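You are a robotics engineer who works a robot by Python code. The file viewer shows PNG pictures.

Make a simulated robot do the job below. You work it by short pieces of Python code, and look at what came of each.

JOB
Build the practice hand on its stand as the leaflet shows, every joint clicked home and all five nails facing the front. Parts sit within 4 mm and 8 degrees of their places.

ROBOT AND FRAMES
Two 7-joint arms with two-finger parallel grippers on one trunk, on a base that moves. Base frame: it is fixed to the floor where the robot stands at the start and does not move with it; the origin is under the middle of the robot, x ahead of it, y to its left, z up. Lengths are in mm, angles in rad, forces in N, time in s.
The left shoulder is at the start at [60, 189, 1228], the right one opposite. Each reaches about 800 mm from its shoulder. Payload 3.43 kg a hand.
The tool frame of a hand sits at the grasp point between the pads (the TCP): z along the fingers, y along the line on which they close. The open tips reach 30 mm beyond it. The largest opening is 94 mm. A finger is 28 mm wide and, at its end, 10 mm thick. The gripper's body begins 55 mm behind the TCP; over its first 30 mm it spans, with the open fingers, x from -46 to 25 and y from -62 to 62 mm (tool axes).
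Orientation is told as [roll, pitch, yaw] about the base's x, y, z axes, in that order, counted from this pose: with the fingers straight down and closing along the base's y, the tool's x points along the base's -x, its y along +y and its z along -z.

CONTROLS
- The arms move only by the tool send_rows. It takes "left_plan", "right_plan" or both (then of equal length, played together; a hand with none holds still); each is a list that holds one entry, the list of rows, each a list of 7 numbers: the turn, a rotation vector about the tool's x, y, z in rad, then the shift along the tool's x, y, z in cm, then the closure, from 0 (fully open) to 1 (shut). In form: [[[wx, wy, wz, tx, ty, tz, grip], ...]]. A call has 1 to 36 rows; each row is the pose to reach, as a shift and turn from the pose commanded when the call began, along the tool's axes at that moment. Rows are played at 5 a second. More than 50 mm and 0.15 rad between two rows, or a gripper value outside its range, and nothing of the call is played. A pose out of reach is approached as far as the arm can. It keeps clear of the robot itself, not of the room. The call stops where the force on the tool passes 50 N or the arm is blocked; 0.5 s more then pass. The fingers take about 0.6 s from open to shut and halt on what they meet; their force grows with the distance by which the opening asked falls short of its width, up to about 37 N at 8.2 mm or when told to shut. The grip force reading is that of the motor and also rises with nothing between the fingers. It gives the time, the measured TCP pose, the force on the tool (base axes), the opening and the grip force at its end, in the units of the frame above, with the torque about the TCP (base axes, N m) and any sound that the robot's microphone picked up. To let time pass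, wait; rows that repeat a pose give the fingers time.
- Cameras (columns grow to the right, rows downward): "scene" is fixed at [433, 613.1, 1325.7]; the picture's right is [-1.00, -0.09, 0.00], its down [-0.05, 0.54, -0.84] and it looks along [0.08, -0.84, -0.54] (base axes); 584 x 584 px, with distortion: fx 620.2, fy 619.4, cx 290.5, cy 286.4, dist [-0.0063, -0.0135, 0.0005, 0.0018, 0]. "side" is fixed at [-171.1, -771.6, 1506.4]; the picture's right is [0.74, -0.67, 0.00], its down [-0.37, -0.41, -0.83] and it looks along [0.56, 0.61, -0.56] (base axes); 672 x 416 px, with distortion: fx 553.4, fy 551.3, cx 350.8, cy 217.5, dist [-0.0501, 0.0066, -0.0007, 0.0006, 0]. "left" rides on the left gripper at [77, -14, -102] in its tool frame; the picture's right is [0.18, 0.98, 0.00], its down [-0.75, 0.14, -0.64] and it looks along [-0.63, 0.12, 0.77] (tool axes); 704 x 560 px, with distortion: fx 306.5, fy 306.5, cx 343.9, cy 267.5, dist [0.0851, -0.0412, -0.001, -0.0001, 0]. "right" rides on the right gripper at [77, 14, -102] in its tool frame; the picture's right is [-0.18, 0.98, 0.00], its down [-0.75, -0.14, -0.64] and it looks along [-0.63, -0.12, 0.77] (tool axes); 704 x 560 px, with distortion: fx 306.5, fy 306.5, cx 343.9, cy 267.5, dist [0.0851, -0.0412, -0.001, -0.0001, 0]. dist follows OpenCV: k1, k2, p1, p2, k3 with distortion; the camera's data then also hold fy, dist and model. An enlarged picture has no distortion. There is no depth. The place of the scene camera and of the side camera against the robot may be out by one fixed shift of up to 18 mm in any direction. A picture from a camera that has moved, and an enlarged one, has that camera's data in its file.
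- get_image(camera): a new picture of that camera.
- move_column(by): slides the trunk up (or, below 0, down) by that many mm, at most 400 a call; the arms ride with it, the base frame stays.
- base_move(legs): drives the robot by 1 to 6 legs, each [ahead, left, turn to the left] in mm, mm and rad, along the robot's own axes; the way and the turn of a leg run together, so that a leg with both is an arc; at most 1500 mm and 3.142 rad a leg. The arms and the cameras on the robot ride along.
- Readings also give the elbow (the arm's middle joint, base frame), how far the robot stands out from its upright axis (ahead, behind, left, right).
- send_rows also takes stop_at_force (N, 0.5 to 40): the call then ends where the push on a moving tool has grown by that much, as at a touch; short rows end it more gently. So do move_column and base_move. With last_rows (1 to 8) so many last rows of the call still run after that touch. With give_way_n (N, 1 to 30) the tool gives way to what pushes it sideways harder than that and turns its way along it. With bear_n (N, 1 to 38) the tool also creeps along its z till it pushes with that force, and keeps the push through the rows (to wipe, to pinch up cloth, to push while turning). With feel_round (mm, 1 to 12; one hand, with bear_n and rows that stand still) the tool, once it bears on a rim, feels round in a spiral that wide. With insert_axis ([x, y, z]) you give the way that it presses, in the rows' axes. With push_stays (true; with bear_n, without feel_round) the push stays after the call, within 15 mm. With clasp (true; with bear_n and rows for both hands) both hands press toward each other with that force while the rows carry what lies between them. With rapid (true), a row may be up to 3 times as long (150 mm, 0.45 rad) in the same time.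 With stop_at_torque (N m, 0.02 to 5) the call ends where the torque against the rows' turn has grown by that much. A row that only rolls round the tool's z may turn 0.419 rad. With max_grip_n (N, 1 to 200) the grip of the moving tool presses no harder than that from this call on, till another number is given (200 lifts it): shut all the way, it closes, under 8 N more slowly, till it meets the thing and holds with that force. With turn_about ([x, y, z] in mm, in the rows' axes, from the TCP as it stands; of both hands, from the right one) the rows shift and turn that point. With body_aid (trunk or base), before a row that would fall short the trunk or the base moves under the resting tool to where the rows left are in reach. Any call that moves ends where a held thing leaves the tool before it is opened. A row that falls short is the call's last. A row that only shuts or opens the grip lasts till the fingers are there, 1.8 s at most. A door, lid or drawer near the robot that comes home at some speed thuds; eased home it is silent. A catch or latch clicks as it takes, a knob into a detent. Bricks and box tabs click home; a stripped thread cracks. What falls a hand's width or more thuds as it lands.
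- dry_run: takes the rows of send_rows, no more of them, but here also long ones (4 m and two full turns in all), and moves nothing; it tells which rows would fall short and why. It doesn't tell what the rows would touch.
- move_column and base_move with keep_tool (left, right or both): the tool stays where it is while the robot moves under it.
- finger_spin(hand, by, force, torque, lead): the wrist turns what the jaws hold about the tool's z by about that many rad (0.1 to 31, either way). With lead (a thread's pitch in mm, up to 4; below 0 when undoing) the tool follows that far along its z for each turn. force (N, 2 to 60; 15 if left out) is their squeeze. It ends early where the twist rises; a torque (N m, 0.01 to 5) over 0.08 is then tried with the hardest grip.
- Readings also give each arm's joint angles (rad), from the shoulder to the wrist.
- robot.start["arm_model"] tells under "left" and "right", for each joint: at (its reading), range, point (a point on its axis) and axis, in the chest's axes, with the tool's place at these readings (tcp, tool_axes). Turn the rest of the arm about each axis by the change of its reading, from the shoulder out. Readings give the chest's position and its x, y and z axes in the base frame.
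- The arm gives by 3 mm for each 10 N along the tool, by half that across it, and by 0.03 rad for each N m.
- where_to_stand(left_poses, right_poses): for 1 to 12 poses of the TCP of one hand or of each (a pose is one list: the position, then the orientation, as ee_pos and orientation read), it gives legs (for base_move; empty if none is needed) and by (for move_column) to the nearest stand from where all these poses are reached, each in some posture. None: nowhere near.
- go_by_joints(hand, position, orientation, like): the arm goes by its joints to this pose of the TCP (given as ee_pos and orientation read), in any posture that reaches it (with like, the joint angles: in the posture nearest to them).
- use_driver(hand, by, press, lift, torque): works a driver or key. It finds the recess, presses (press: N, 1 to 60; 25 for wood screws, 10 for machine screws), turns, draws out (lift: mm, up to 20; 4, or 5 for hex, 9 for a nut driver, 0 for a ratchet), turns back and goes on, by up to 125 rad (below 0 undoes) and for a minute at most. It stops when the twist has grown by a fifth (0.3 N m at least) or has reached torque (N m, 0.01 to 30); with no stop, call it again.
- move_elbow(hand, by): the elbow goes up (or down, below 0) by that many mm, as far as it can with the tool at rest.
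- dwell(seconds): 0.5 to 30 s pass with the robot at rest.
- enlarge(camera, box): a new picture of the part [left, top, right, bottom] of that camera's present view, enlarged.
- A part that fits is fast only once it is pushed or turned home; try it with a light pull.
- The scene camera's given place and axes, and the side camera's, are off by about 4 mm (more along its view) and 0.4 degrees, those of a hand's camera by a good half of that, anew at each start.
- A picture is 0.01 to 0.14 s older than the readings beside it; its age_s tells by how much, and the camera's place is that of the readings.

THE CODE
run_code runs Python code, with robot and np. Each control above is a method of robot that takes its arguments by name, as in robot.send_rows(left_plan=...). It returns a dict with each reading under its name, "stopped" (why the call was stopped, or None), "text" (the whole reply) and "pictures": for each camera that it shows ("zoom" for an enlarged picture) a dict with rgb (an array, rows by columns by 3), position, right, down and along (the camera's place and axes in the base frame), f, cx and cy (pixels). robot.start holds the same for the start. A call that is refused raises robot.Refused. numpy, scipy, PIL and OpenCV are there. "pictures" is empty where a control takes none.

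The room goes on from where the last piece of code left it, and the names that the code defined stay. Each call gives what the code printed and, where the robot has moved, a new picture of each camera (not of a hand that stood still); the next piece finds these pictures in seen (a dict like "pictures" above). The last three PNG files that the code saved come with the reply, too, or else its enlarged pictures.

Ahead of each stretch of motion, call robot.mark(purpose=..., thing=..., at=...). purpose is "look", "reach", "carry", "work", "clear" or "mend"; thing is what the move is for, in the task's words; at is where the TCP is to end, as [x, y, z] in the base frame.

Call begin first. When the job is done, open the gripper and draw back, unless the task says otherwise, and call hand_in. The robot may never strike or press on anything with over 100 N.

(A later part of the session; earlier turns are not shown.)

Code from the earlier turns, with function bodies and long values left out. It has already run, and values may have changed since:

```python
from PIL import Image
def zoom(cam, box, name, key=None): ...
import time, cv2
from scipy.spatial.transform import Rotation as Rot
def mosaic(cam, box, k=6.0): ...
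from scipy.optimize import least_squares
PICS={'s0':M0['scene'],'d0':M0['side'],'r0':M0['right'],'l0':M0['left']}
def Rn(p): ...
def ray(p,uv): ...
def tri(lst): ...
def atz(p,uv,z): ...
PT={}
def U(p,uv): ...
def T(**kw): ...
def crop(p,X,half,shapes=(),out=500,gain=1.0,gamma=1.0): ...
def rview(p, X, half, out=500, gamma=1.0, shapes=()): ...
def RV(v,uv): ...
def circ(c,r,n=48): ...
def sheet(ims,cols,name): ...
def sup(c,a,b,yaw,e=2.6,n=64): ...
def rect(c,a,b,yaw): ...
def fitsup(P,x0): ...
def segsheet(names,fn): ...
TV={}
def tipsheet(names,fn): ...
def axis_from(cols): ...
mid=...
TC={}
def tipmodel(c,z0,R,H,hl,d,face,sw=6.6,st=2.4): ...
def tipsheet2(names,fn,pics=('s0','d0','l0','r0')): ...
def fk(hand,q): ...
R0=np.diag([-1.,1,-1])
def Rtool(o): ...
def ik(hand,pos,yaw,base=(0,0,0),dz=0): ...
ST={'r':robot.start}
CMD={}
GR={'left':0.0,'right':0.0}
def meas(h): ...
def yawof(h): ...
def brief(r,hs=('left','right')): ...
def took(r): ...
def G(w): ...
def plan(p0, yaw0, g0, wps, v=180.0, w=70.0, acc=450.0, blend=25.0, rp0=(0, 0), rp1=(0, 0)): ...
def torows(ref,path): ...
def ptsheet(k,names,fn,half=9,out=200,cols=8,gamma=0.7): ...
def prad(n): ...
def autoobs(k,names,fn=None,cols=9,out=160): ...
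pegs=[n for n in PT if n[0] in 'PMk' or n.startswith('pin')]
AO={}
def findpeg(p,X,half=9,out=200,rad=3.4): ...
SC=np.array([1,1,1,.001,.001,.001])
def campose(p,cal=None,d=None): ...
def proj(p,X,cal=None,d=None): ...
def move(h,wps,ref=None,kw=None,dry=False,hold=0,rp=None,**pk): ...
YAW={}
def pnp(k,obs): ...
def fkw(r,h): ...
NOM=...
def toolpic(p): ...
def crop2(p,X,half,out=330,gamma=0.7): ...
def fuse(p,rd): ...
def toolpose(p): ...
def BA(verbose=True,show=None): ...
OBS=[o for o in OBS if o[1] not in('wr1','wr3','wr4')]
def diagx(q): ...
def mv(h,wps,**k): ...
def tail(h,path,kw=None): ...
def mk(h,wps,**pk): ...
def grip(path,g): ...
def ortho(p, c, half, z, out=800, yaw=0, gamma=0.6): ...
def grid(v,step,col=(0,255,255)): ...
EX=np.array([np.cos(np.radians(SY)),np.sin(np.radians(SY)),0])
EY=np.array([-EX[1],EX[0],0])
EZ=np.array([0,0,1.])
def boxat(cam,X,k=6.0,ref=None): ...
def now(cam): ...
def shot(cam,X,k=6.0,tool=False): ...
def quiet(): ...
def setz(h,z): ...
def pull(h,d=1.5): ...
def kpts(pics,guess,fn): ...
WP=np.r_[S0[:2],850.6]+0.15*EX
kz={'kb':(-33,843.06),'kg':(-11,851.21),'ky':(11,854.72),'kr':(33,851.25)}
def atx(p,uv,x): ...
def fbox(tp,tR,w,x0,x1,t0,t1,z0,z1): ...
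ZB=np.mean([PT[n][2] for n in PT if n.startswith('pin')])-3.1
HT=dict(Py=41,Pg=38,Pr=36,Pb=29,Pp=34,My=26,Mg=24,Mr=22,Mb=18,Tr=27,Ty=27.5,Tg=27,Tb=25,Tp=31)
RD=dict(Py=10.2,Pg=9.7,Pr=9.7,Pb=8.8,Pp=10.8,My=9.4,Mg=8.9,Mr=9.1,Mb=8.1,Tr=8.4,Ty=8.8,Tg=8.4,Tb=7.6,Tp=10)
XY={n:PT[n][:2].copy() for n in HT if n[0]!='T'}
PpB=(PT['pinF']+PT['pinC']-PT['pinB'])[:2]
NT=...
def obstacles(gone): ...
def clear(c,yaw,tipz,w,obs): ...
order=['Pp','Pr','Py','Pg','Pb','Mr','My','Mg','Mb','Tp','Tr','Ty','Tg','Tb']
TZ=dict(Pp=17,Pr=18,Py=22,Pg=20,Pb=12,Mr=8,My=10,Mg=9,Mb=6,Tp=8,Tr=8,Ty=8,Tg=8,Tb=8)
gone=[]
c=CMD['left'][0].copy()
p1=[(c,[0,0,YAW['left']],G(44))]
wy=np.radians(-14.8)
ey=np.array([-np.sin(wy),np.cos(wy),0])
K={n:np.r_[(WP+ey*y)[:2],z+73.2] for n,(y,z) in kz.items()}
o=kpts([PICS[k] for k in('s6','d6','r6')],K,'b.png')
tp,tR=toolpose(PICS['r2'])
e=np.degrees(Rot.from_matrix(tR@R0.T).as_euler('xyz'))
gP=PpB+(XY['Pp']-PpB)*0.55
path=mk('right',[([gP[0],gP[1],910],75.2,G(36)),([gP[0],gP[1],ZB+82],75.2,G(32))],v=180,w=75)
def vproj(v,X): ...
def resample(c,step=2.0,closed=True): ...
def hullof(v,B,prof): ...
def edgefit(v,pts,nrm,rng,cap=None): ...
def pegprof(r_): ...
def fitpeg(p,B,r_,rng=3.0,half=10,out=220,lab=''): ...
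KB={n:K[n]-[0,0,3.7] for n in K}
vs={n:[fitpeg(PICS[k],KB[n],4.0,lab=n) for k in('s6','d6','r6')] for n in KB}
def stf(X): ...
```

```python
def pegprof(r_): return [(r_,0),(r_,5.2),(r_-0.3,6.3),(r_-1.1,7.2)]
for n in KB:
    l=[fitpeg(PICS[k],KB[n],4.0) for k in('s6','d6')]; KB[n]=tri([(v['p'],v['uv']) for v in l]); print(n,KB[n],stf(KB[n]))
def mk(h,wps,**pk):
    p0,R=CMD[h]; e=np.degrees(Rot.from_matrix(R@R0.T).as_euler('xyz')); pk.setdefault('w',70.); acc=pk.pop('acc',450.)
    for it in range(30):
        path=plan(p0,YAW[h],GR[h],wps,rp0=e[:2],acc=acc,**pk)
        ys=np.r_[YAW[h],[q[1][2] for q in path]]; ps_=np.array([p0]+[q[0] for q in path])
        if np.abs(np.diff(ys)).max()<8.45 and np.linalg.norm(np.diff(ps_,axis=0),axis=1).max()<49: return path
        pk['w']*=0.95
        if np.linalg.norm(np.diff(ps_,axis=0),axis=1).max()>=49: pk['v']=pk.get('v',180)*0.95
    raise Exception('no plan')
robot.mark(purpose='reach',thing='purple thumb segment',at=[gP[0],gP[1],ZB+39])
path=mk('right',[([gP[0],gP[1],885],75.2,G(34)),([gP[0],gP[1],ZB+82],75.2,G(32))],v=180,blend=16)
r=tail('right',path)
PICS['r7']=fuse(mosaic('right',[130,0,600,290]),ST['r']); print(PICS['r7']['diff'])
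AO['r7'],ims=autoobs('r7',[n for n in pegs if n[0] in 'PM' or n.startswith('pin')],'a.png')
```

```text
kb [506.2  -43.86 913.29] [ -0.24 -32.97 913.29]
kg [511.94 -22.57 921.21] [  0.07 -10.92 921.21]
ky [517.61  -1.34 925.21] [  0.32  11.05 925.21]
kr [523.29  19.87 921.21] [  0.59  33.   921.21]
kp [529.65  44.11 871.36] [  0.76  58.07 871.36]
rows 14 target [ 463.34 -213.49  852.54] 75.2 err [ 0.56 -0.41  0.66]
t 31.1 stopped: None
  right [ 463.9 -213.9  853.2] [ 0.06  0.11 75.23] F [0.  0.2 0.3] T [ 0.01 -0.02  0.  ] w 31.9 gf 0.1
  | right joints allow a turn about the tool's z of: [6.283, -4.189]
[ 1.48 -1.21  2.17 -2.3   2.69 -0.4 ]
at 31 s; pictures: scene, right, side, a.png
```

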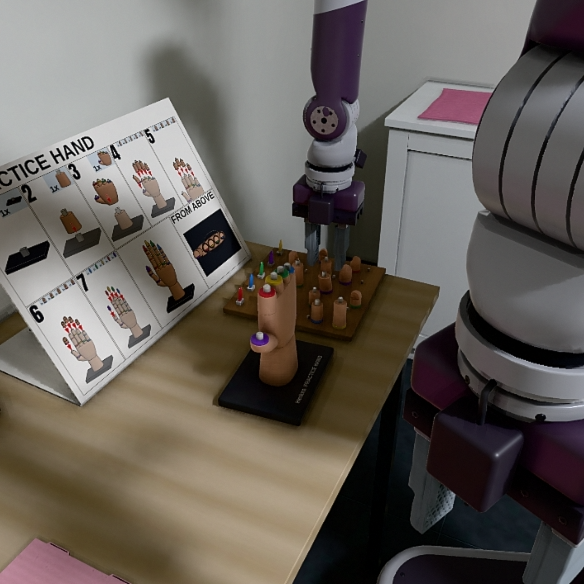

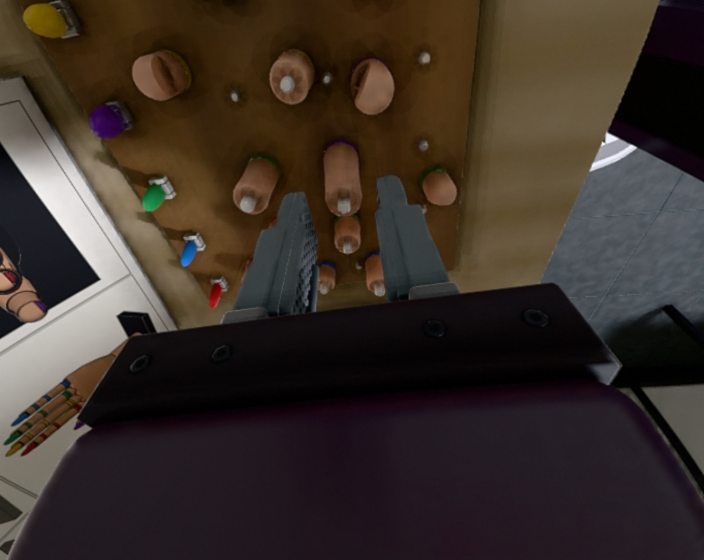

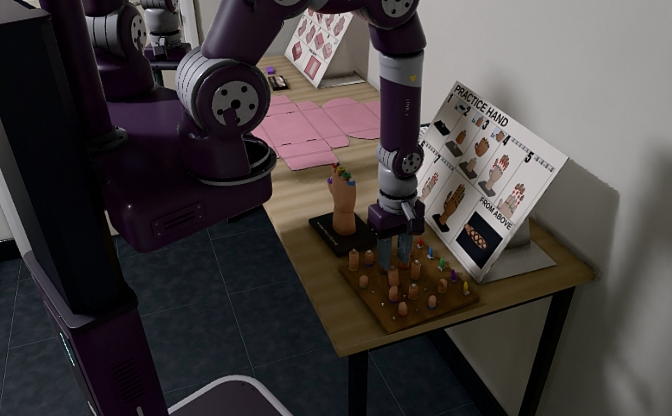

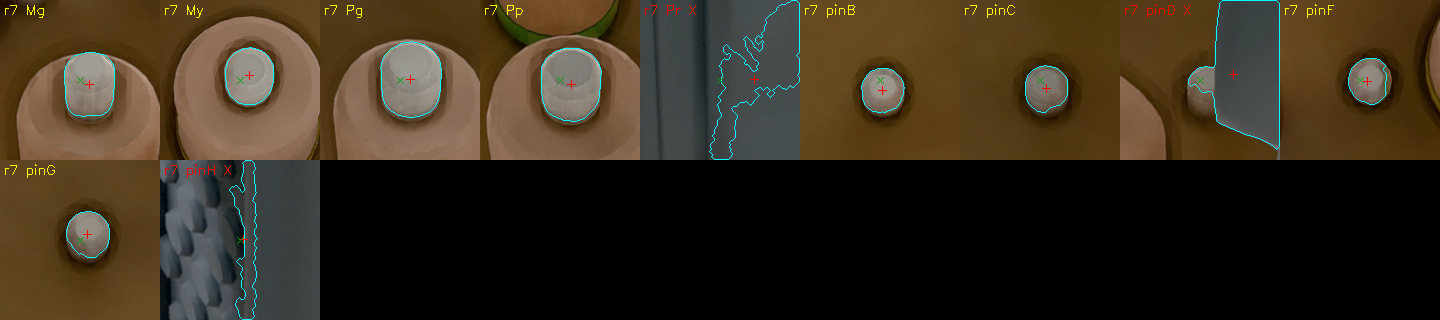

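```python
def tdiff(k):
    p=PICS[k]; R=toolpose(p)[1]; return np.r_[p['diff'][:3]@R,p['diff'][3:]@R]
for k in PICS:
    if 'diff' in PICS[k]: print(k,tdiff(k))
for n,q in AO['r7'].items(): OBS.append(('r7',n,q,3))
old={n:PT[n].copy() for n in PT}
sd=BA(show=['r7','r2','r1'])
def euler(R): return np.degrees(Rot.from_matrix(R@R0.T).as_euler('xyz'))
tp,tR=toolpose(PICS['r7']); print('tool',tp,euler(tR),'cmd',CMD['right'][0])
print('Pp top in tool',(PT['Pp']-tp)@tR, PT['Pp']-old['Pp'])
```

```text
r0 [-0.41 -0.9  -1.23 -0.2   2.61 -0.78]
l0 [-0.42  1.62  0.41  1.93  1.91 -0.84]
r1 [ 0.73 -3.05 -1.48  0.7   3.32  1.38]
l1 [-1.55 -0.03  0.48  1.13  1.25 -1.1 ]
l2 [-1.14  1.06  1.    0.68  3.63  1.26]
r2 [-0.97 -2.66 -1.66 -1.85  3.62 -1.07]
l3 [-0.28  0.25 -0.46  1.11  1.2   1.3 ]
l4 [-2.28  2.39 -0.79  3.92  0.38  2.17]
l5 [-0.57 -1.37  0.32 -0.55  1.34  2.56]
r6 [-1.08 -1.95  0.07  0.47  4.3  -1.26]
r7 [ 0.8  -1.74 -2.17 -2.01  2.91  0.4 ]
scene [-8.98 13.66 13.07  1.04 -0.8  -0.96] sd [1.66 1.91 1.83 2.05 1.81 2.39]
side [ 7.61  9.33 14.21 -3.03  3.88 -2.88] sd [2.54 2.87 2.7  2.39 2.14 2.42]
left [-1.05 -0.31 -3.11 -2.15 -3.15  1.5 ] sd [0.32 0.52 0.94 2.   1.97 1.36]
right [-0.07  2.58  1.88 -0.49 -0.31 -0.18] sd [0.29 0.51 0.78 1.87 1.66 1.22]
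shift [  9.17  -0.81 -16.01] finger [13.71  1.   30.18] pts moved [ 0.48 -0.17 -0.57] finger res 0.24
r1 23 rms 0.78 worst st2 [2.99 0.09] [-0.09 -0.65 -0.35  0.22  0.26 -0.93]
r2 19 rms 0.48 worst kr [-0.65 -1.58] [ 0.26 -0.02 -0.23 -0.74  0.46  0.34]
r7 8 rms 0.89 worst pinF [-2.76  0.16] [-0.46  0.23  0.1   0.12  0.21  0.26]
tool [ 462.78 -212.92  852.34] [ 0.01  0.03 75.26] cmd [ 463.34 -213.49  852.54]
Pp top in tool [-4.42 -1.24 44.35] [ 0.48 -0.27 -0.6 ]
at 31 s; pictures: none, as the robot has not moved
```

```python
for n,m in mid.items(): TC[n],e=axis_from([(TV[n][i],u) for i,u in m.items()])
ZB=np.mean([PT[n][2] for n in PT if n.startswith('pin')])-3.1
XY={n:PT[n][:2].copy() for n in HT if n[0]!='T'}; XY.update({n:TC[n].copy() for n in TC})
PpB=(PT['pinF']+PT['pinC']-PT['pinB'])[:2]
NT={'Nr':T(s0=(1032,384),d0=(804,456),r0=(801,957))[0],'Nb':T(s0=(1094,310),d0=(867,518),r0=(641,946))[0],'Ng':T(s0=(1153,240),d0=(934,583),r0=(481,935))[0],'Np':T(s0=(1209,174),d0=(1003,651),r0=(320,925))[0],'Ny':T(s0=(1260,113),d0=(1076,723),r0=(155,914))[0]}
for n in KB:
    l=[fitpeg(PICS[k],KB[n],4.0) for k in('s6','d6')]; KB[n]=tri([(v['p'],v['uv']) for v in l])
WP=np.r_[np.mean([KB[n][:2] for n in('kb','kg','ky','kr')],0),850]; SY=-15.0
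EX=np.array([np.cos(np.radians(SY)),np.sin(np.radians(SY)),0]); EY=np.array([-EX[1],EX[0],0])
print(ZB,WP,{n:stf(KB[n]) for n in KB})
CMD['right']=(tp.copy(),Rtool(np.radians([0.02,0.05,75.24])))
gP=PpB+(XY['Pp']-PpB)*0.55; zg=ZB+9+30.2
path=mk('right',[([gP[0],gP[1],845],75.2,G(31),70),([gP[0],gP[1],zg],75.2,G(30),70)],blend=6)
r=tail('right',grip(path,1.0))
PEGR=dict(P=3.4,M=2.8)
def handshot(k=5.0,X=(0,0,18)):
    p=shot('right',list(X),k,tool=True); return p
def flip(p):
    # the picture in a tool frame turned so that z is up: (x,y,z)->(-x,y,-z)
    q={k:p[k] for k in('rgb','f','cx','cy','cam')}; n=NOM[p['cam']]; F=np.array([-1,1,-1.])
    q.update({k:np.array(n[k])*F for k in n}); return q
ph=handshot(); Image.fromarray(ph['rgb']).save('a.png')
```

```text
769.9880747110111 [515.23 -12.05 850.  ] {'kb': array([ -0.02, -33.03, 912.8 ]), 'kg': array([  0.01, -10.96, 920.72]), 'ky': array([  0.01,  11.  , 924.7 ]), 'kr': array([ -0.01,  32.99, 920.69]), 'kp': array([ -0.15,  58.04, 870.8 ])}
rows 5 target [ 463.77 -213.73  809.19] 75.2 err [-1.07 -0.87  1.61]
t 32.8 stopped: None
  right [ 462.7 -214.6  810.8] [ 0.06  0.11 75.23] F [ 0.6  1.2 -1.1] T [-0.04  0.02 -0.01] w 18.3 gf 37.3
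  | right joints allow a turn about the tool's z of: [6.283, -4.189]
at 33 s; pictures: scene, right, side, a.png
```

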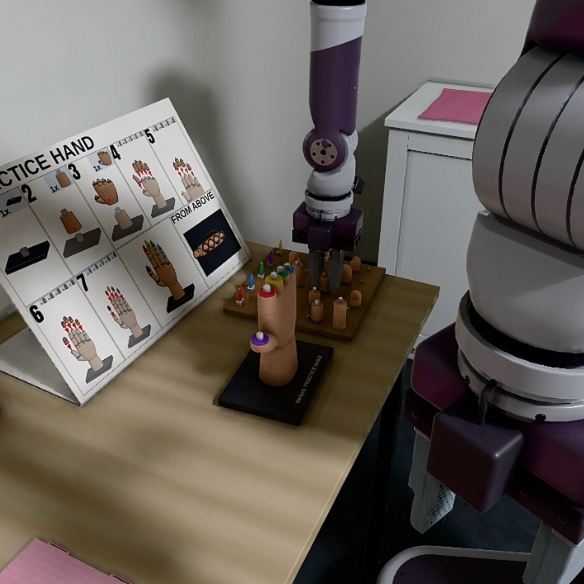

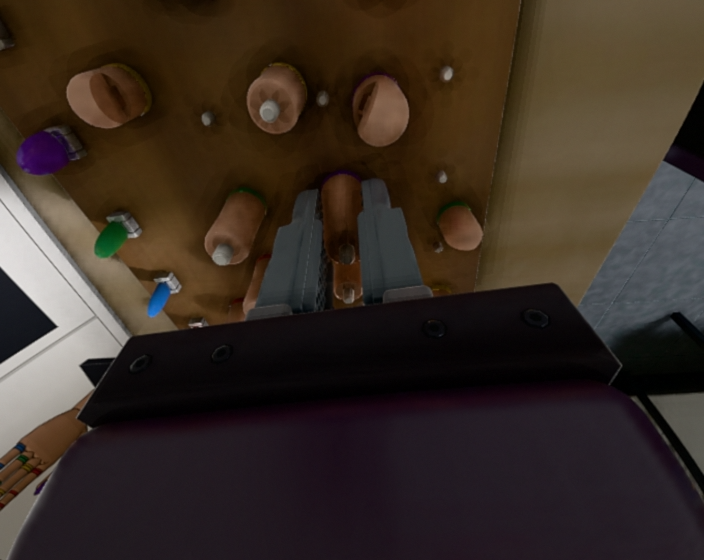

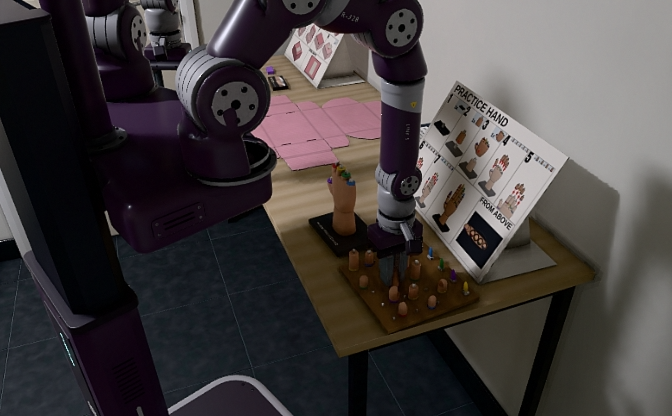

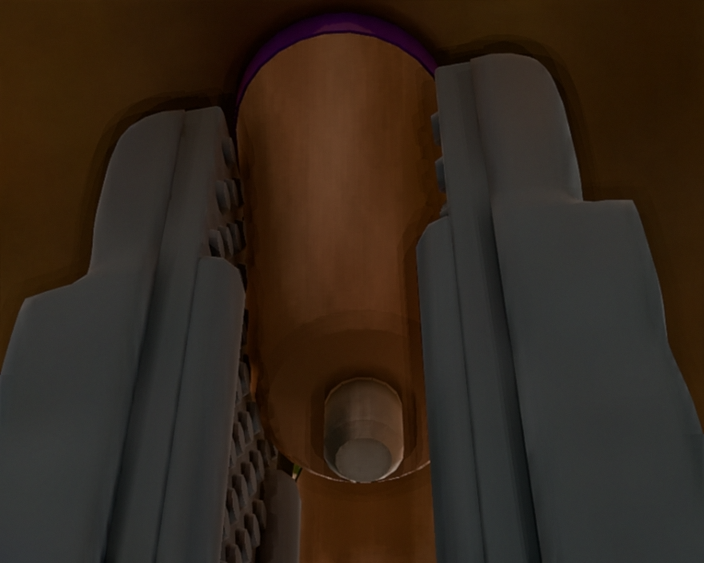

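```python
def ringcurves(v,B,R,h=3.6):
    # front arcs (bottom and top of the coloured band) and its two side limbs, in view v
    C,_=campose(v['p']); a0=np.arctan2(C[1]-B[1],C[0]-B[0]); out=[]
    t=a0+np.linspace(-1.5,1.5,60)
    for z in(0,h): out.append(resample(vproj(v,np.c_[B[0]+R*np.cos(t),B[1]+R*np.sin(t),np.full(60,B[2]+z)]),closed=False))
    for s in(-1,1):
        a=a0+s*np.pi/2; out.append(resample(vproj(v,[[B[0]+R*np.cos(a),B[1]+R*np.sin(a),B[2]+z] for z in(0,h+1)]),step=1.0,closed=False))
    return np.vstack([o[0] for o in out]),np.vstack([o[1] for o in out])
def fitring(p,B,R,rng=3.0,half=20,out=440,lab='',extra=(),h=3.6):
    B=np.asarray(B,float); v=rview(p,B+[0,0,-1],half,out); k=out/2/half
    pts,nrm=ringcurves(v,B,R,h); s,q=edgefit(v,pts,nrm,int(rng*k))
    v['im']=((v['im']/255.)**0.65*255).astype(np.uint8)
    for a in (pts+s)[::4]: cv2.circle(v['im'],(int(a[0]*16),int(a[1]*16)),10,(0,255,255),-1,cv2.LINE_AA,4)
    for Bp,r_ in extra:
        for a in resample(hullof(v,Bp,pegprof(r_)))[0][::3]: cv2.circle(v['im'],(int(a[0]*16),int(a[1]*16)),10,(255,255,0),-1,cv2.LINE_AA,4)
    v['off']=s/k; v['q']=q; v['uv']=RV(v,vproj(v,B)[0]+s)[1]
    cv2.putText(v['im'],'%s %s %.1f %.1f q%.2f'%(p['cam'][:2],lab,*v['off'],q),(3,14),0,0.5,(255,255,0),1); return v
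B=KB['kp']; HOV=12.0
tg=B+6.05*EY+[0,0,39.2+HOV]; c=CMD['right'][0]
robot.mark(purpose='carry',thing='purple thumb segment',at=list(tg-[0,0,HOV]))
path=mk('right',[(c+[0,0,14],None,1.0,45),([c[0],c[1],900],None,1.0),([*(WP-70*EY-15*EX)[:2],1000],None,1.0),([*(tg+8*EY)[:2],1000],75.1,1.0),(tg+7*EY+[0,0,16],75.1,1.0,120),(tg,75.1,1.0,60)],blend=[3,40,45,30,6],v=190)
for q in path: print(stf(q[0]),end=' ')
print(robot.dry_run(right_plan=[torows(CMD['right'],path)])['text'])
r=tail('right',path)
Bh=B+[0,0,HOV]
ps={c:shot(c,Bh) for c in('scene','side')}
vs=[fitring(ps[c],Bh,10.8,extra=[(B,4.0)]) for c in ps]
PICS['r8']=fuse(mosaic('right',[270,20,420,280]),ST['r'])
sheet(vs+[rview(PICS['r8'],Bh+[0,0,20],40,440,gamma=0.6)],3,'a.png')
```

```text
[   2.5  -208.12  816.64] [   2.5  -208.12  825.02] [   2.5  -208.12  839.57] [   2.46 -207.83  868.68] [   1.45 -199.84  896.65] [  -0.89 -181.37  919.06] [  -4.32 -154.29  938.97] [  -8.19 -123.76  961.08] [-11.48 -96.28 980.38] [-12.68 -68.13 993.35] [-11.46 -37.75 999.47] [  -8.11   -4.08 1000.  ] [  -4.39   31.53 1000.  ] [ -1.67  57.53 997.25] [ -0.21  71.21 977.37] [ -0.15  71.35 953.96] [ -0.15  70.84 939.92] [ -0.15  67.17 929.03] [ -0.15  64.09 922.  ] every row is in reach
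rows 19 target [531.67  49.89 922.  ] 75.1 err [-0.07 -0.19  2.9 ]
t 37.0 stopped: None
  right [531.6  49.7 924.9] [ 0.06  0.23 75.23] F [-0.4 -0.6 -0.3] T [0.   0.02 0.01] w 18.2 gf 36.6
  | right joints allow a turn about the tool's z of: [3.665, -2.094]
at 37 s; pictures: scene, right, side, a.png
```

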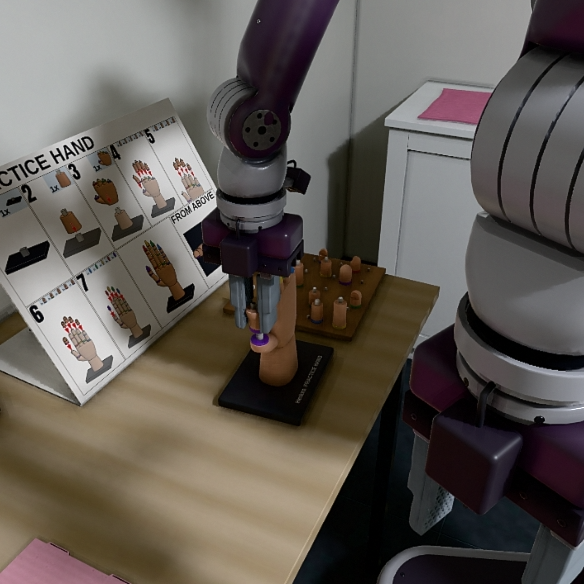

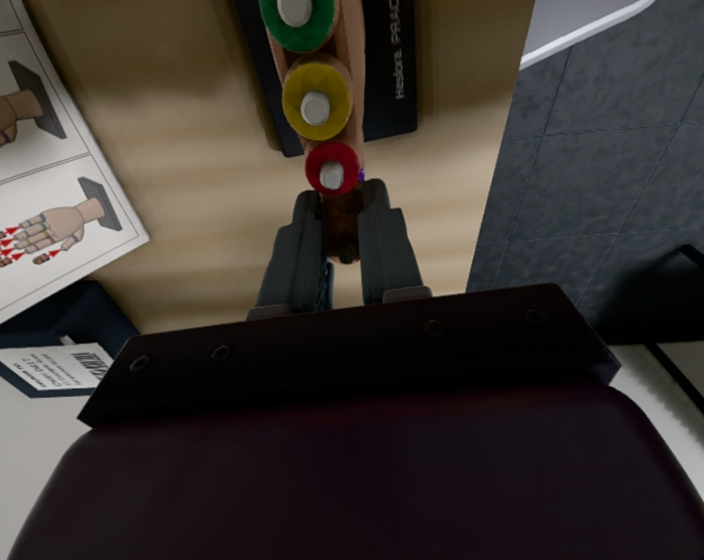

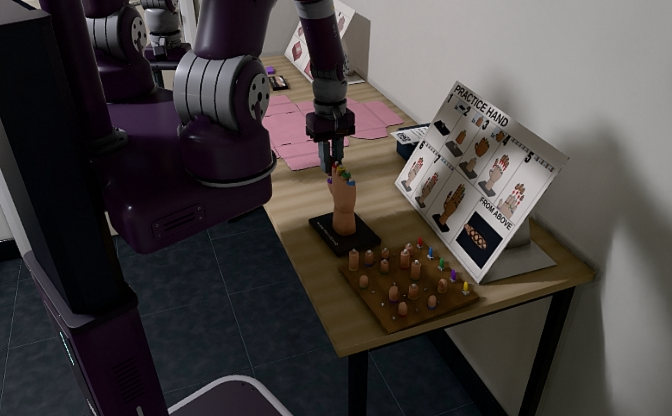

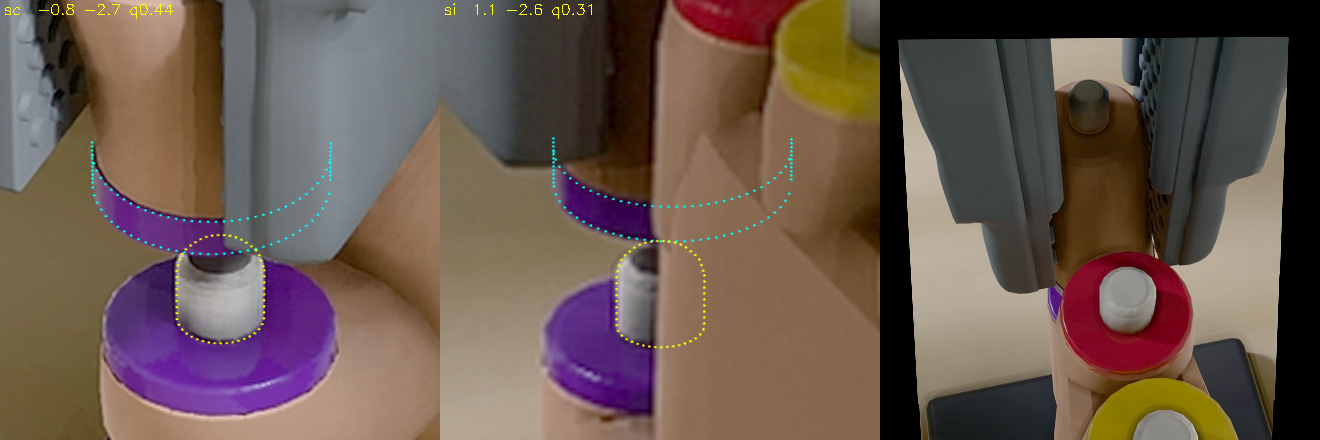

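```python
X=tri([(v['p'],v['uv']) for v in vs]); print('ring by fixed cams',stf(X)-stf(B))
def handpose(p,pegs_,show=None,rng=3.0):
    # refine a hand picture's pose from known pegs (base point, radius); the reading is the prior
    p.pop('d',None); vs_=[fitpeg(p,b,r_,rng=rng,lab=n) for n,(b,r_) in pegs_.items()]
    X=np.array([b for b,_ in pegs_.values()]); uv=np.array([v['uv'] for v in vs_]); ok=np.array([v['q']>0.42 for v in vs_])
    def f(x): return np.r_[((proj(p,X[ok],None,x*SC)-uv[ok])/1.5).ravel(),x[:3]/1.0,x[3:]/1.5]
    s=least_squares(f,np.zeros(6),loss='soft_l1',f_scale=2); p['d']=s.x*SC
    return toolpose(p),vs_,s.fun[:-6].std()*1.5 if ok.any() else -1
(tp,tR),v2,e=handpose(PICS['r8'],{n:(KB[n],4.0) for n in('kr','ky')})
print('tool',stf(tp),euler(tR),'cmd',stf(CMD['right'][0]),e)
fp=flip(PICS['r8']); v3=fitpeg(fp,[4.95,0,-39.2+34],3.4); 
fq=flip(ph); v4=fitpeg(fq,[4.95,0,-39.2+34],3.4); v5=fitring(fq,[-6.05,0,-39.2],10.7,half=14,out=220)
for v,z in((v3,-5.2),(v4,-5.2),(v5,-39.2)): print(atz(v['p'],v['uv'],z))
print(tri([(v4['p'],v4['uv'])]+[(v3['p'],v3['uv'])]) if 0 else '')
sheet(v2+[v3,v4,v5],5,'a.png')
```

```text
ring by fixed cams [ 1.04 -0.26 14.84]
tool [  0.96  64.01 924.5 ] [ 0.01  0.12 75.16] cmd [ -0.15  64.09 922.  ] 0.07790020598299455
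[ 4.7  -0.11 -5.2 ]
[ 4.73 -0.19 -5.2 ]
[ -5.95   0.06 -39.2 ]
at 37 s; pictures: a.png
```

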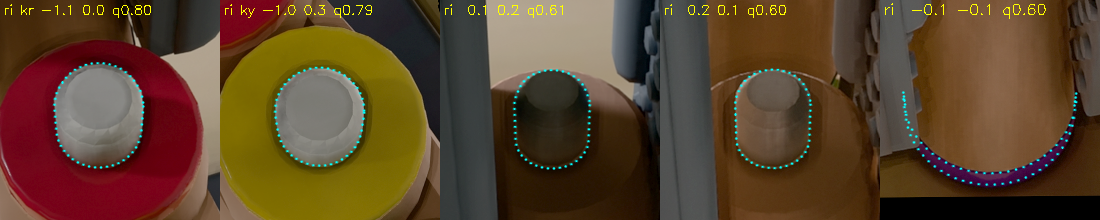

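```python
def press(name,dxy,gap,F=18,dyaw=0.0,over=7.5,h='right'):
    c=CMD[h][0]+dxy[0]*EX+dxy[1]*EY; y=YAW[h]+dyaw
    robot.mark(purpose='work',thing=name,at=[float(c[0]),float(c[1]),float(c[2]-gap)])
    path=mk(h,[(c+[0,0,-2.5],y,GR[h],25),(c+[0,0,-gap-over],y,GR[h],25)],blend=2)
    r=tail(h,path,dict(stop_at_force=F))
    if r['stopped']: setz(h,c[2]-gap)
    return r
z0=ST['r']['right_ee_pos'][2]
r=press('purple thumb segment',(-1.05,0.15),14.6)
print('sank',z0-r['right_ee_pos'][2])
```

```text
rows 5 target [530.69  50.31 899.9 ] 75.1 err [ 0.61 -1.01 11.6 ]
t 38.8 stopped: stopped in row 5 (right hand): the force on the tool changed by as much as was asked; the commanded pose now lies on the row's line, as far along as the tool got
  right [531.3  49.3 911.5] [ 0.    0.17 75.29] F [ 1.8 -3.1  2.8] T [-0.05  0.04  0.  ] w 18.2 gf 37.1
  | right joints allow a turn about the tool's z of: [3.665, -2.094] | heard: snap | stopped in row 5 (right hand): the force on the tool changed by as much as was asked; the commanded pose now lies on the row's line, as far along as the tool got
sank 13.399999999999977
at 39 s; pictures: scene, right, side
```

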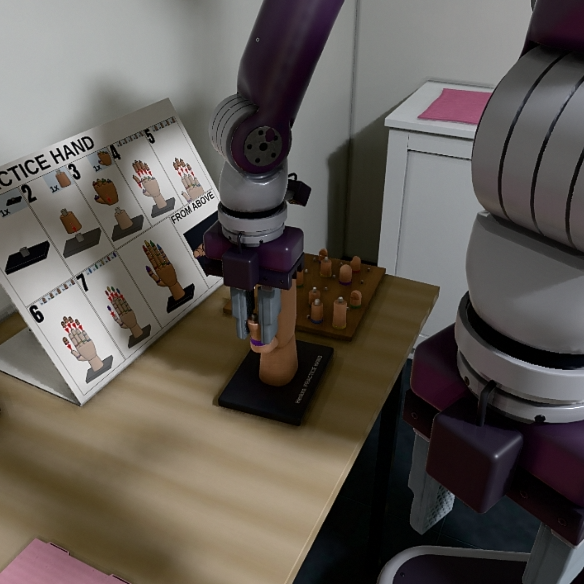

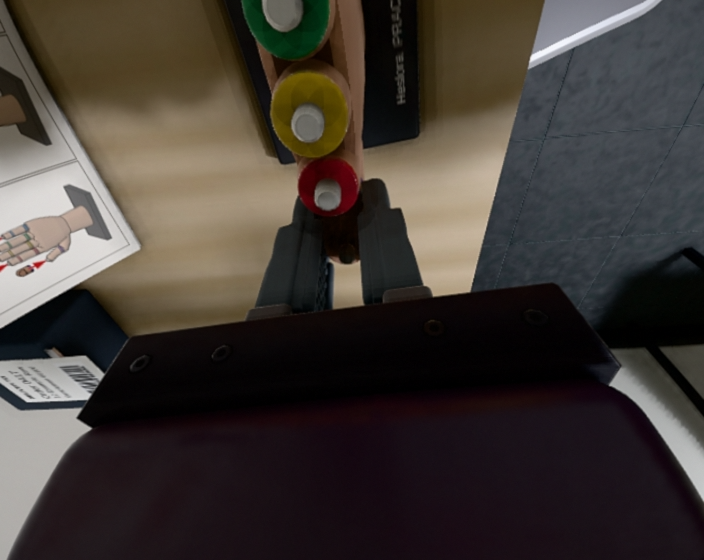

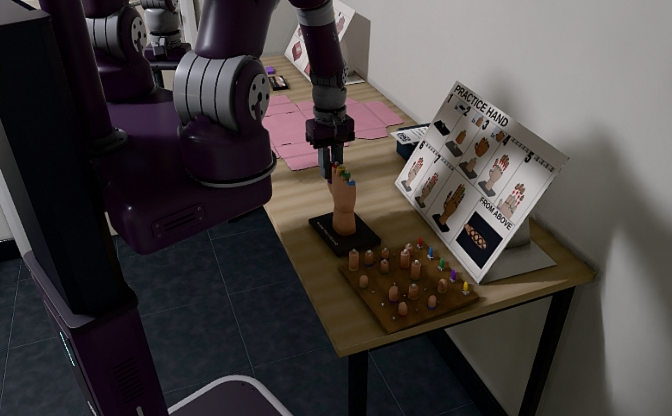

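```python
def tug(name,h='right',want=3.0):
    fz=ST['r'][h+'_wrist_force'][2]; d=float(np.clip((fz+want)/3.0,1.0,3.0))
    robot.mark(purpose='work',thing=name,at=[float(x) for x in CMD[h][0]+[0,0,d]])
    z0=ST['r'][h+'_ee_pos'][2]; r=pull(h,d); dz=r[h+'_ee_pos'][2]-z0; f=r[h+'_wrist_force'][2]
    print('TUG %.1f mm asked, rose %.1f, Fz %.1f'%(d,dz,f)); return f<-1.2 and dz<0.6*d
ok=tug('purple thumb segment'); print(ok)
ps={c:shot(c,B+[0,0,10]) for c in('scene','side')}
sheet([fitring(ps[c],B,10.7,rng=2) for c in ps],2,'a.png')
```

```text
rows 3 target [530.69  50.31 909.34] 75.1 err [ 0.41 -1.11  2.26]
t 39.4 stopped: None
  right [531.1  49.2 911.6] [ 0.    0.06 75.29] F [ 3.4 -1.6 -2.8] T [ 0.   -0.03  0.02] w 18.2 gf 37.2
  | right joints allow a turn about the tool's z of: [3.665, -2.094]
TUG 1.9 mm asked, rose 0.1, Fz -2.8
True
at 39 s; pictures: scene, side, a.png
```

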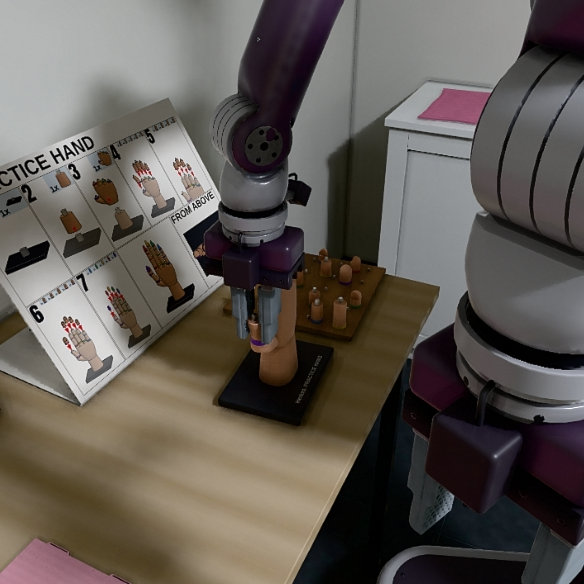

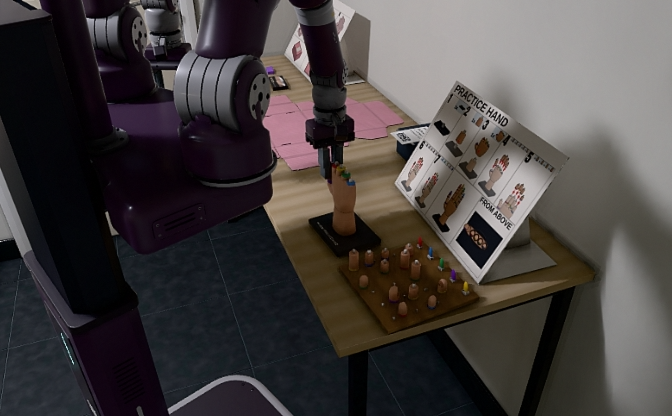

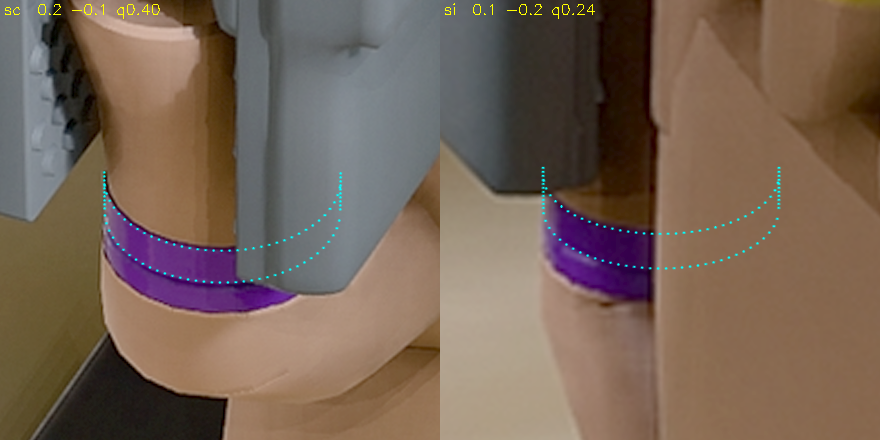

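```python
COL=dict(p='purple',r='red',y='yellow',g='green',b='blue')
def pname(n): return COL[n[1]]+' '+{'P':'thumb segment' if n=='Pp' else 'first finger segment','M':'middle finger segment','T':'fingertip','N':'nail'}[n[0]]
GONE=['Pp']; SEAT={'Pp':KB['kp'].copy()}; TOP={c:KB['k'+c].copy() for c in 'rygb'}; TOP['p']=KB['kp']+11*EY+[0,0,34]; TOPR={c:4.0 for c in 'rygb'}; TOPR['p']=3.4
ERRH=1.1*EX-0.1*EY+2.5*EZ
def world(skip=()):
    o=[(n,xy,r_,ZB+h) for n,xy,r_,h in obstacles(list(GONE)+list(skip)) if not(n[0]=='N' and (n in GONE or n in skip))]
    for y in np.arange(-33,34,11): o.append(('palm',(WP+y*EY)[:2],12.5,909))
    for y in (-22,0,22): o.append(('palm',(WP+y*EY)[:2],17,880))
    for c in 'rygbp': o.append(('k'+c,KB['k'+c][:2],dict(r=10,y=10.5,g=10,b=9,p=10.8)[c],KB['k'+c][2]))
    for n,b in SEAT.items():
        if n in skip: continue
        if n[0]=='N':
            for y in(-4,0,4): o.append((n,(b+y*EY)[:2],2,b[2]+24))
        else: o.append((n,(b+(11*EY if n=='Pp' else 0))[:2],RD[n]-(0.5 if n[0]!='T' else 0),b[2]+HT[n]))
    for c in TOP:
        if 'T'+c not in SEAT: o.append(('peg'+c,TOP[c][:2],TOPR[c],TOP[c][2]+7.2))
    return o
def check(path,h='right',held=None,skip=(),w=None,err=0):
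    obs=world(skip); O=np.array([[*o[1],o[2],o[3]] for o in obs]); pts=[(CMD[h][0],YAW[h],GR[h])]+[(np.asarray(q[0]),q[1][2],q[2]) for q in path]; res={}
    for i in range(len(pts)-1):
        for t in np.linspace(0,1,8)[1:]:
            p=pts[i][0]*(1-t)+pts[i+1][0]*t; y=np.radians(pts[i][1]*(1-t)+pts[i+1][1]*t); g=pts[i][2]*(1-t)+pts[i+1][2]*t; ww=max(94*(1-g),w or 0)
            if p[1]>-90: p=p+ERRH
            d=O[:,:2]-p[:2]; tx=-(d@[np.cos(y),np.sin(y)]); ty=d@[-np.sin(y),np.cos(y)]
            boxes=[('tip',-14.3,14.3,s*ww/2,s*(ww/2+10.6),-30.2) for s in(-1,1)]+[('fing',-15,15,s*ww/2,s*(ww/2+15.3),-3) for s in(-1,1)]+[('body',-46,25,-62,62,55),('cam',40,118,-20,48,70)]
            for nm,x0,x1,y0,y1,zb in boxes:
                y0,y1=min(y0,y1),max(y0,y1); a=np.maximum(x0-tx,tx-x1); b=np.maximum(y0-ty,ty-y1)
                dh=np.hypot(np.maximum(a,0),np.maximum(b,0))+np.minimum(np.maximum(a,b),0)-O[:,2]; dv=p[2]+zb-O[:,3]
                dd=np.hypot(np.maximum(dh,0),np.maximum(dv,0))+np.minimum(np.maximum(dh,dv),0); j=dd.argmin()
                if dd[j]<res.get(nm,(99,))[0]: res[nm]=(round(float(dd[j]),1),obs[j][0],i)
            if held is not None:
                dh=np.hypot(tx-held[0],ty)-held[1]-O[:,2]; dv=p[2]-held[2]-O[:,3]; dd=np.hypot(np.maximum(dh,0),np.maximum(dv,0))+np.minimum(np.maximum(dh,dv),0); j=dd.argmin()
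                if dd[j]<res.get('held',(99,))[0]: res['held']=(round(float(dd[j]),1),obs[j][0],i)
    print('clearance',res); return min(v[0] for v in res.values())
def handtop(ymax=99):
    return max(o[3] for o in world() if o[1][1]>-90 and stf([*o[1],0])[1]<=ymax)
def udir(yaw): return np.array([np.cos(np.radians(yaw)),np.sin(np.radians(yaw)),0])
LAST={'n':'Pp','w':18.2}
def goto_part(n,yaw,xy,hz,wopen,go=True):
    c=CMD['right'][0].copy(); w0=LAST['w']+11; g0=GR['right']
    GR['right']=G(w0)
    zt=handtop(stf(c)[1]+25)+30.2+14-ERRH[2]; ze=max(hz+45,ZB+50+30+25)
    far=np.r_[(WP-75*EY)[:2],0]; u=np.r_[xy,0]-np.r_[c[:2],0]; f=np.clip((stf(c)[1]+70)/max(1,(stf(c)[1]-stf([*xy,0])[1])),0,0.8)
    midp=np.r_[c[:2],0]+u*f; zl=max(handtop(0)+30.2+12,ze)
    y0=YAW['right']; wps=[([c[0],c[1],zt+10],y0,G(w0))]
    if stf(c)[1]>-5: wps.append(([midp[0],midp[1],min(zt,zl)+4],y0+(yaw-y0)*f,G(wopen+2)))
    wps+=[([xy[0],xy[1],ze],yaw,G(wopen+1)),([xy[0],xy[1],hz],yaw,G(wopen),120)]
    path=mk('right',wps,blend=[20]+[40]*(len(wps)-3)+[30],v=200)
    m=check(path); txt=robot.dry_run(right_plan=[torows(CMD['right'],path)])['text']; GR['right']=g0
    if not go or m<1.0 or 'every row' not in txt: print('NOT RUN',m,txt); return False
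    robot.mark(purpose='clear',thing=pname(LAST['n']),at=[float(x) for x in c])
    took(robot.send_rows(right_plan=[torows(CMD['right'],[(c,[0,0,y0],G(w0))])])); GR['right']=G(w0)
    robot.mark(purpose='reach',thing=pname(n),at=[float(xy[0]),float(xy[1]),float(hz)])
    tail('right',path); return True
def seg_locate(n):
    Bn=np.r_[XY[n],ZB+HT[n]]; p=shot('right',Bn+[0,0,4],6)
    (tp,tR),v,e=handpose(p,{n:(Bn,PEGR[n[0]])},rng=4.5)
    print('tool-cmd',stf(tp)-stf(CMD['right'][0]),'eul',euler(tR),'q',v[0]['q']); return tp,tR,v
HELD={}
def take(n,xy,tipz,wopen,tp,yaw=None,off=0.0):
    yaw=YAW['right'] if yaw is None else yaw
    CMD['right']=(tp.copy(),CMD['right'][1]); zg=ZB+tipz+30.2
    robot.mark(purpose='reach',thing=pname(n),at=[float(xy[0]),float(xy[1]),float(zg)])
    path=mk('right',[([xy[0],xy[1],tp[2]-6],yaw,G(wopen),70),([xy[0],xy[1],zg],yaw,G(wopen),70)],blend=4)
    m=check(path,skip=[n])
    if m<1.0: print('NOT RUN'); return False
    r=tail('right',grip(path,1.0)); GONE.append(n); HELD.clear(); HELD.update(n=n,dz=tipz+30.2,off=off); LAST.update(n=n,w=r['right_gripper_width']); return True
def fetch_seg(n,yaw,tipz,off=0.0):
    wopen=2*RD[n]+9; xy=XY[n]+off*udir(yaw)[:2]
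    if not goto_part(n,yaw,xy,ZB+HT[n]+7.2+6+30.2,wopen): return False
    tp,tR,v=seg_locate(n); sheet(v,1,'a.png')
    if v[0]['q']<0.5: print('poor fit'); return False
    return take(n,xy,tipz,wopen,tp,off=off)
CMD['right']=(np.r_[(B+6.05*EY-ERRH)[:2],CMD['right'][0][2]],CMD['right'][1]); print(CMD['right'][0])
fetch_seg('Pr',75,16)
```

```text
[530.63  50.27 909.34]
clearance {'tip': (4.3, 'Pp', 1), 'fing': (7.0, 'Pp', 0), 'body': (40.4, 'pegr', 0), 'cam': (51.4, 'pegy', 0)}
rows 15 target [ 519.55 -193.27  849.39] 75.0 err [ 1.25 -1.63  2.01]
t 45.2 stopped: None
  right [ 520.8 -194.9  851.4] [-0.11 -0.23 74.77] F [0.7 0.5 0.1] T [0.01 0.02 0.01] w 29.1 gf 0.0
  | right joints allow a turn about the tool's z of: [4.363, -1.571]
tool-cmd [ 0.15 -1.16  1.21] eul [-0.11 -0.18 74.76] q 0.6881514336744533
clearance {'tip': (7.8, 'Mr', 3), 'fing': (16.1, 'Mg', 3), 'body': (56.6, 'Pg', 3), 'cam': (70.2, 'Pg', 3)}
rows 5 target [ 519.55 -193.27  816.19] 75.0 err [1.45 1.27 0.71]
t 46.9 stopped: None
  right [ 521.  -192.   816.9] [ 0.06 -0.11 74.83] F [ 0.3 -0.4 -0.4] T [ 0.02  0.01 -0.04] w 16.4 gf 37.5
  | right joints allow a turn about the tool's z of: [4.363, -1.571]
at 47 s; pictures: scene, right, side, a.png
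```

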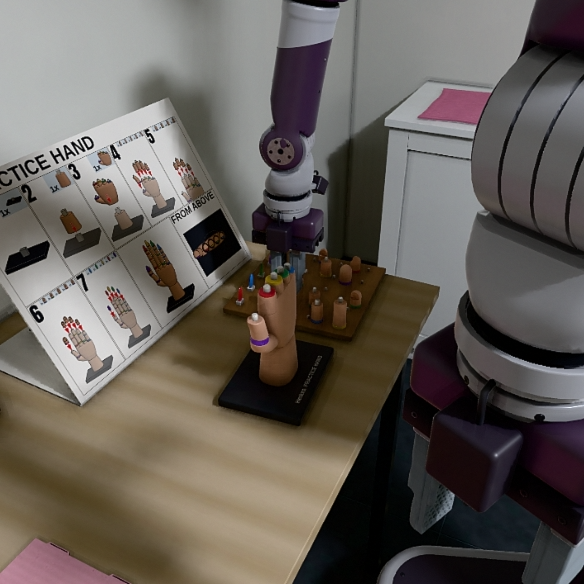

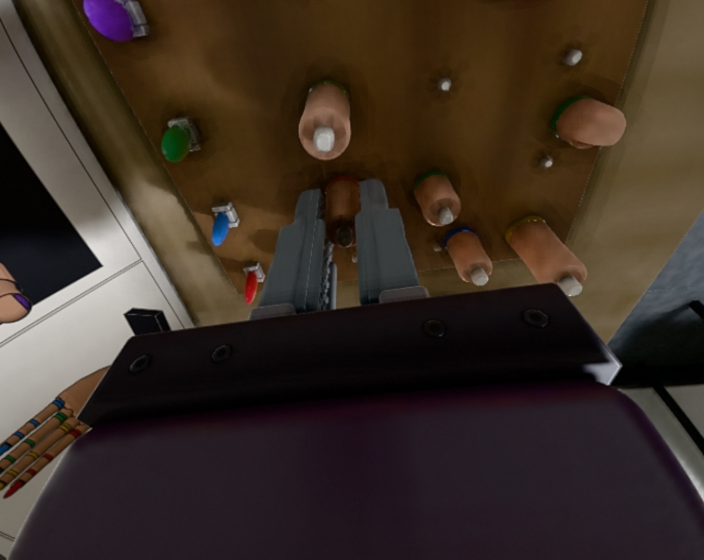

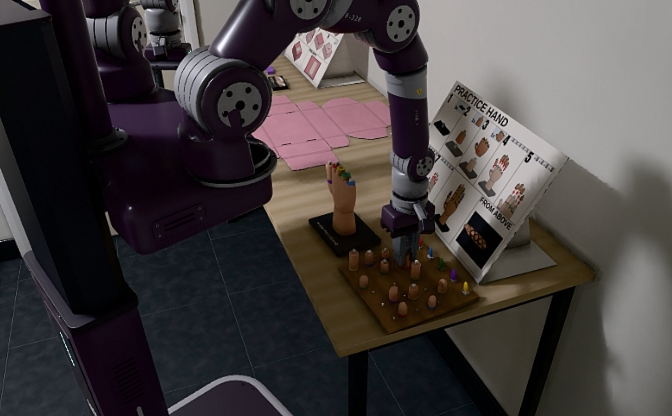

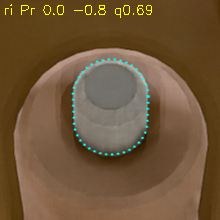

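```python
def remeasure(cs,fn='b.png'):
    ims=[]
    for c in cs:
        l=[fitpeg(shot(cam,TOP[c]),TOP[c],TOPR[c],rng=2.0,out=180,lab=c) for cam in('scene','side')]; ims+=l
        X=tri([(v['p'],v['uv']) for v in l]); good=min(v['q'] for v in l)>0.45
        print('peg',c,stf(X),'change',stf(X)-stf(TOP[c]),'q',[round(v['q'],2) for v in l],'' if good else 'KEPT')
        if good: TOP[c]=X
    if fn: sheet(ims,len(ims),fn)
    return ims
def carry(n,yaw=75.0,hov=12.0,dy=0.0,side=-3.0,go=True,B=None):
    B=TOP[n[1]] if B is None else B; c=CMD['right'][0].copy(); y0=YAW['right']
    tg=B+HELD['off']*udir(yaw)+[0,0,HELD['dz']+hov]+dy*EY-ERRH; yB=stf(B)[1]
    zt=max(handtop(yB+(12 if n[1]!='p' else 0))+HELD['dz']+12-ERRH[2],tg[2]+25)
    z1=ZB+52+HELD['dz']+20; ap=tg+side*EY; f=np.clip((-75-stf(c)[1])/(yB-stf(c)[1]),0.2,0.8); midp=c+(ap-c)*f
    wps=[(c+[0,0,12],None,None,45),([c[0],c[1],z1],None,None),([midp[0],midp[1],max(z1,zt-(25 if n[1]=='b' else 5))],y0+(yaw-y0)*min(1,f+0.15),None),([ap[0],ap[1],zt+5],yaw,None),(ap+[0,0,14],yaw,None,120),(tg,yaw,None,60)]
    path=mk('right',wps,blend=[3,35,45,20,5],v=200)
    m=check(path[3:],held=(HELD['off'],RD.get(n,6),HELD['dz']),w=LAST['w']+1.5) if 0 else check(path,held=(HELD['off'],RD.get(n,3),HELD['dz']),w=LAST['w']+1.5)
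    txt=robot.dry_run(right_plan=[torows(CMD['right'],path)])['text']
    if not go or m<0.5 or 'every row' not in txt: print('NOT RUN',m,txt); return False
    robot.mark(purpose='carry',thing=pname(n),at=[float(x) for x in tg+ERRH-[0,0,hov]])
    tail('right',path); HELD.update(B=B.copy(),hov=hov,dy=dy); return True
def hover_look(n,refs,fn='a.png'):
    B=HELD['B']; Bh=B+[0,0,HELD['hov']]+HELD['dy']*EY; ex=[(B,TOPR[n[1]])]
    vs=[fitring(shot(c,Bh),Bh,RD[n],rng=3.5,extra=ex,half=18,out=400) for c in('scene','side')]
    X=tri([(v['p'],v['uv']) for v in vs]); a=stf(X)-stf(B); print('fixed cams:',a,'q',[round(v['q'],2) for v in vs])
    ph=shot('right',[HELD['off']+6,0,HELD['dz']-10],2.5,tool=True)
    ph=fuse(mosaic('right',[285,40,402,270]),ST['r'])
    (tp,tR),v2,e=handpose(ph,{k:(TOP[k],TOPR[k]) for k in refs}) if refs else (toolpose(ph),[],0)
    fq=flip(ph); o=[-HELD['off'],0,-HELD['dz']]
    v5=fitring(fq,o,RD[n],half=13,out=200,rng=2.5); l=[v5]; Xi=atz(fq,v5['uv'],o[2]); print('in hand ring',Xi,round(v5['q'],2))
    if n[0]!='T':
        v4=fitpeg(fq,[o[0],0,o[2]+HT[n]],PEGR[n[0]],out=200); l.append(v4); print('in hand peg',atz(fq,v4['uv'],o[2]+HT[n]),round(v4['q'],2))
    Xw=tp+tR@(Xi*[-1,1,-1]); b=stf(Xw)-stf(B); print('hand cam:  ',b,'q',[round(v['q'],2) for v in v2],'tool-cmd',stf(tp)-stf(CMD['right'][0]),euler(tR))
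    sm=[cv2.resize(v['im'],(200,200)) for v in (l+v2)[:4]]; sm+=[np.zeros((200,200,3),np.uint8)]*(4-len(sm))
    sheet(vs+[np.vstack([np.hstack(sm[:2]),np.hstack(sm[2:])])],3,fn); HELD['tp']=tp; return a,b
remeasure('ry')
if carry('Pr'): a,b=hover_look('Pr','yg')
```

```text
peg r [ -0.01  32.96 920.69] change [-0.   -0.03 -0.  ] q [0.81, 0.67] 
peg y [ -0.07  11.06 924.66] change [-0.08  0.05 -0.04] q [0.78, 0.67] 
clearance {'tip': (9.9, 'Mr', 0), 'fing': (18.6, 'Pg', 0), 'body': (57.6, 'Pg', 0), 'cam': (71.2, 'Pg', 0), 'held': (4.8, 'pegr', 15)}
rows 16 target [522.71  20.17 976.39] 75.0 err [0.69 1.63 0.51]
t 50.9 stopped: None
  right [523.4  21.8 976.9] [ 0.   -0.11 74.83] F [ 0.3  0.1 -0.8] T [0.01 0.01 0.01] w 16.4 gf 36.5
  | right joints allow a turn about the tool's z of: [3.84, -2.094]
fixed cams: [-0.86  1.   10.54] q [0.66, 0.62]
in hand ring [ -1.26  -0.16 -46.2 ] 0.59
in hand peg [ -1.08  -0.03 -10.2 ] 0.56
hand cam:   [-0.74  0.87  9.78] q [0.75, 0.83] tool-cmd [0.18 1.89 0.29] [-0.02 -0.18 74.8 ]
at 51 s; pictures: scene, right, side, b.png, a.png
```

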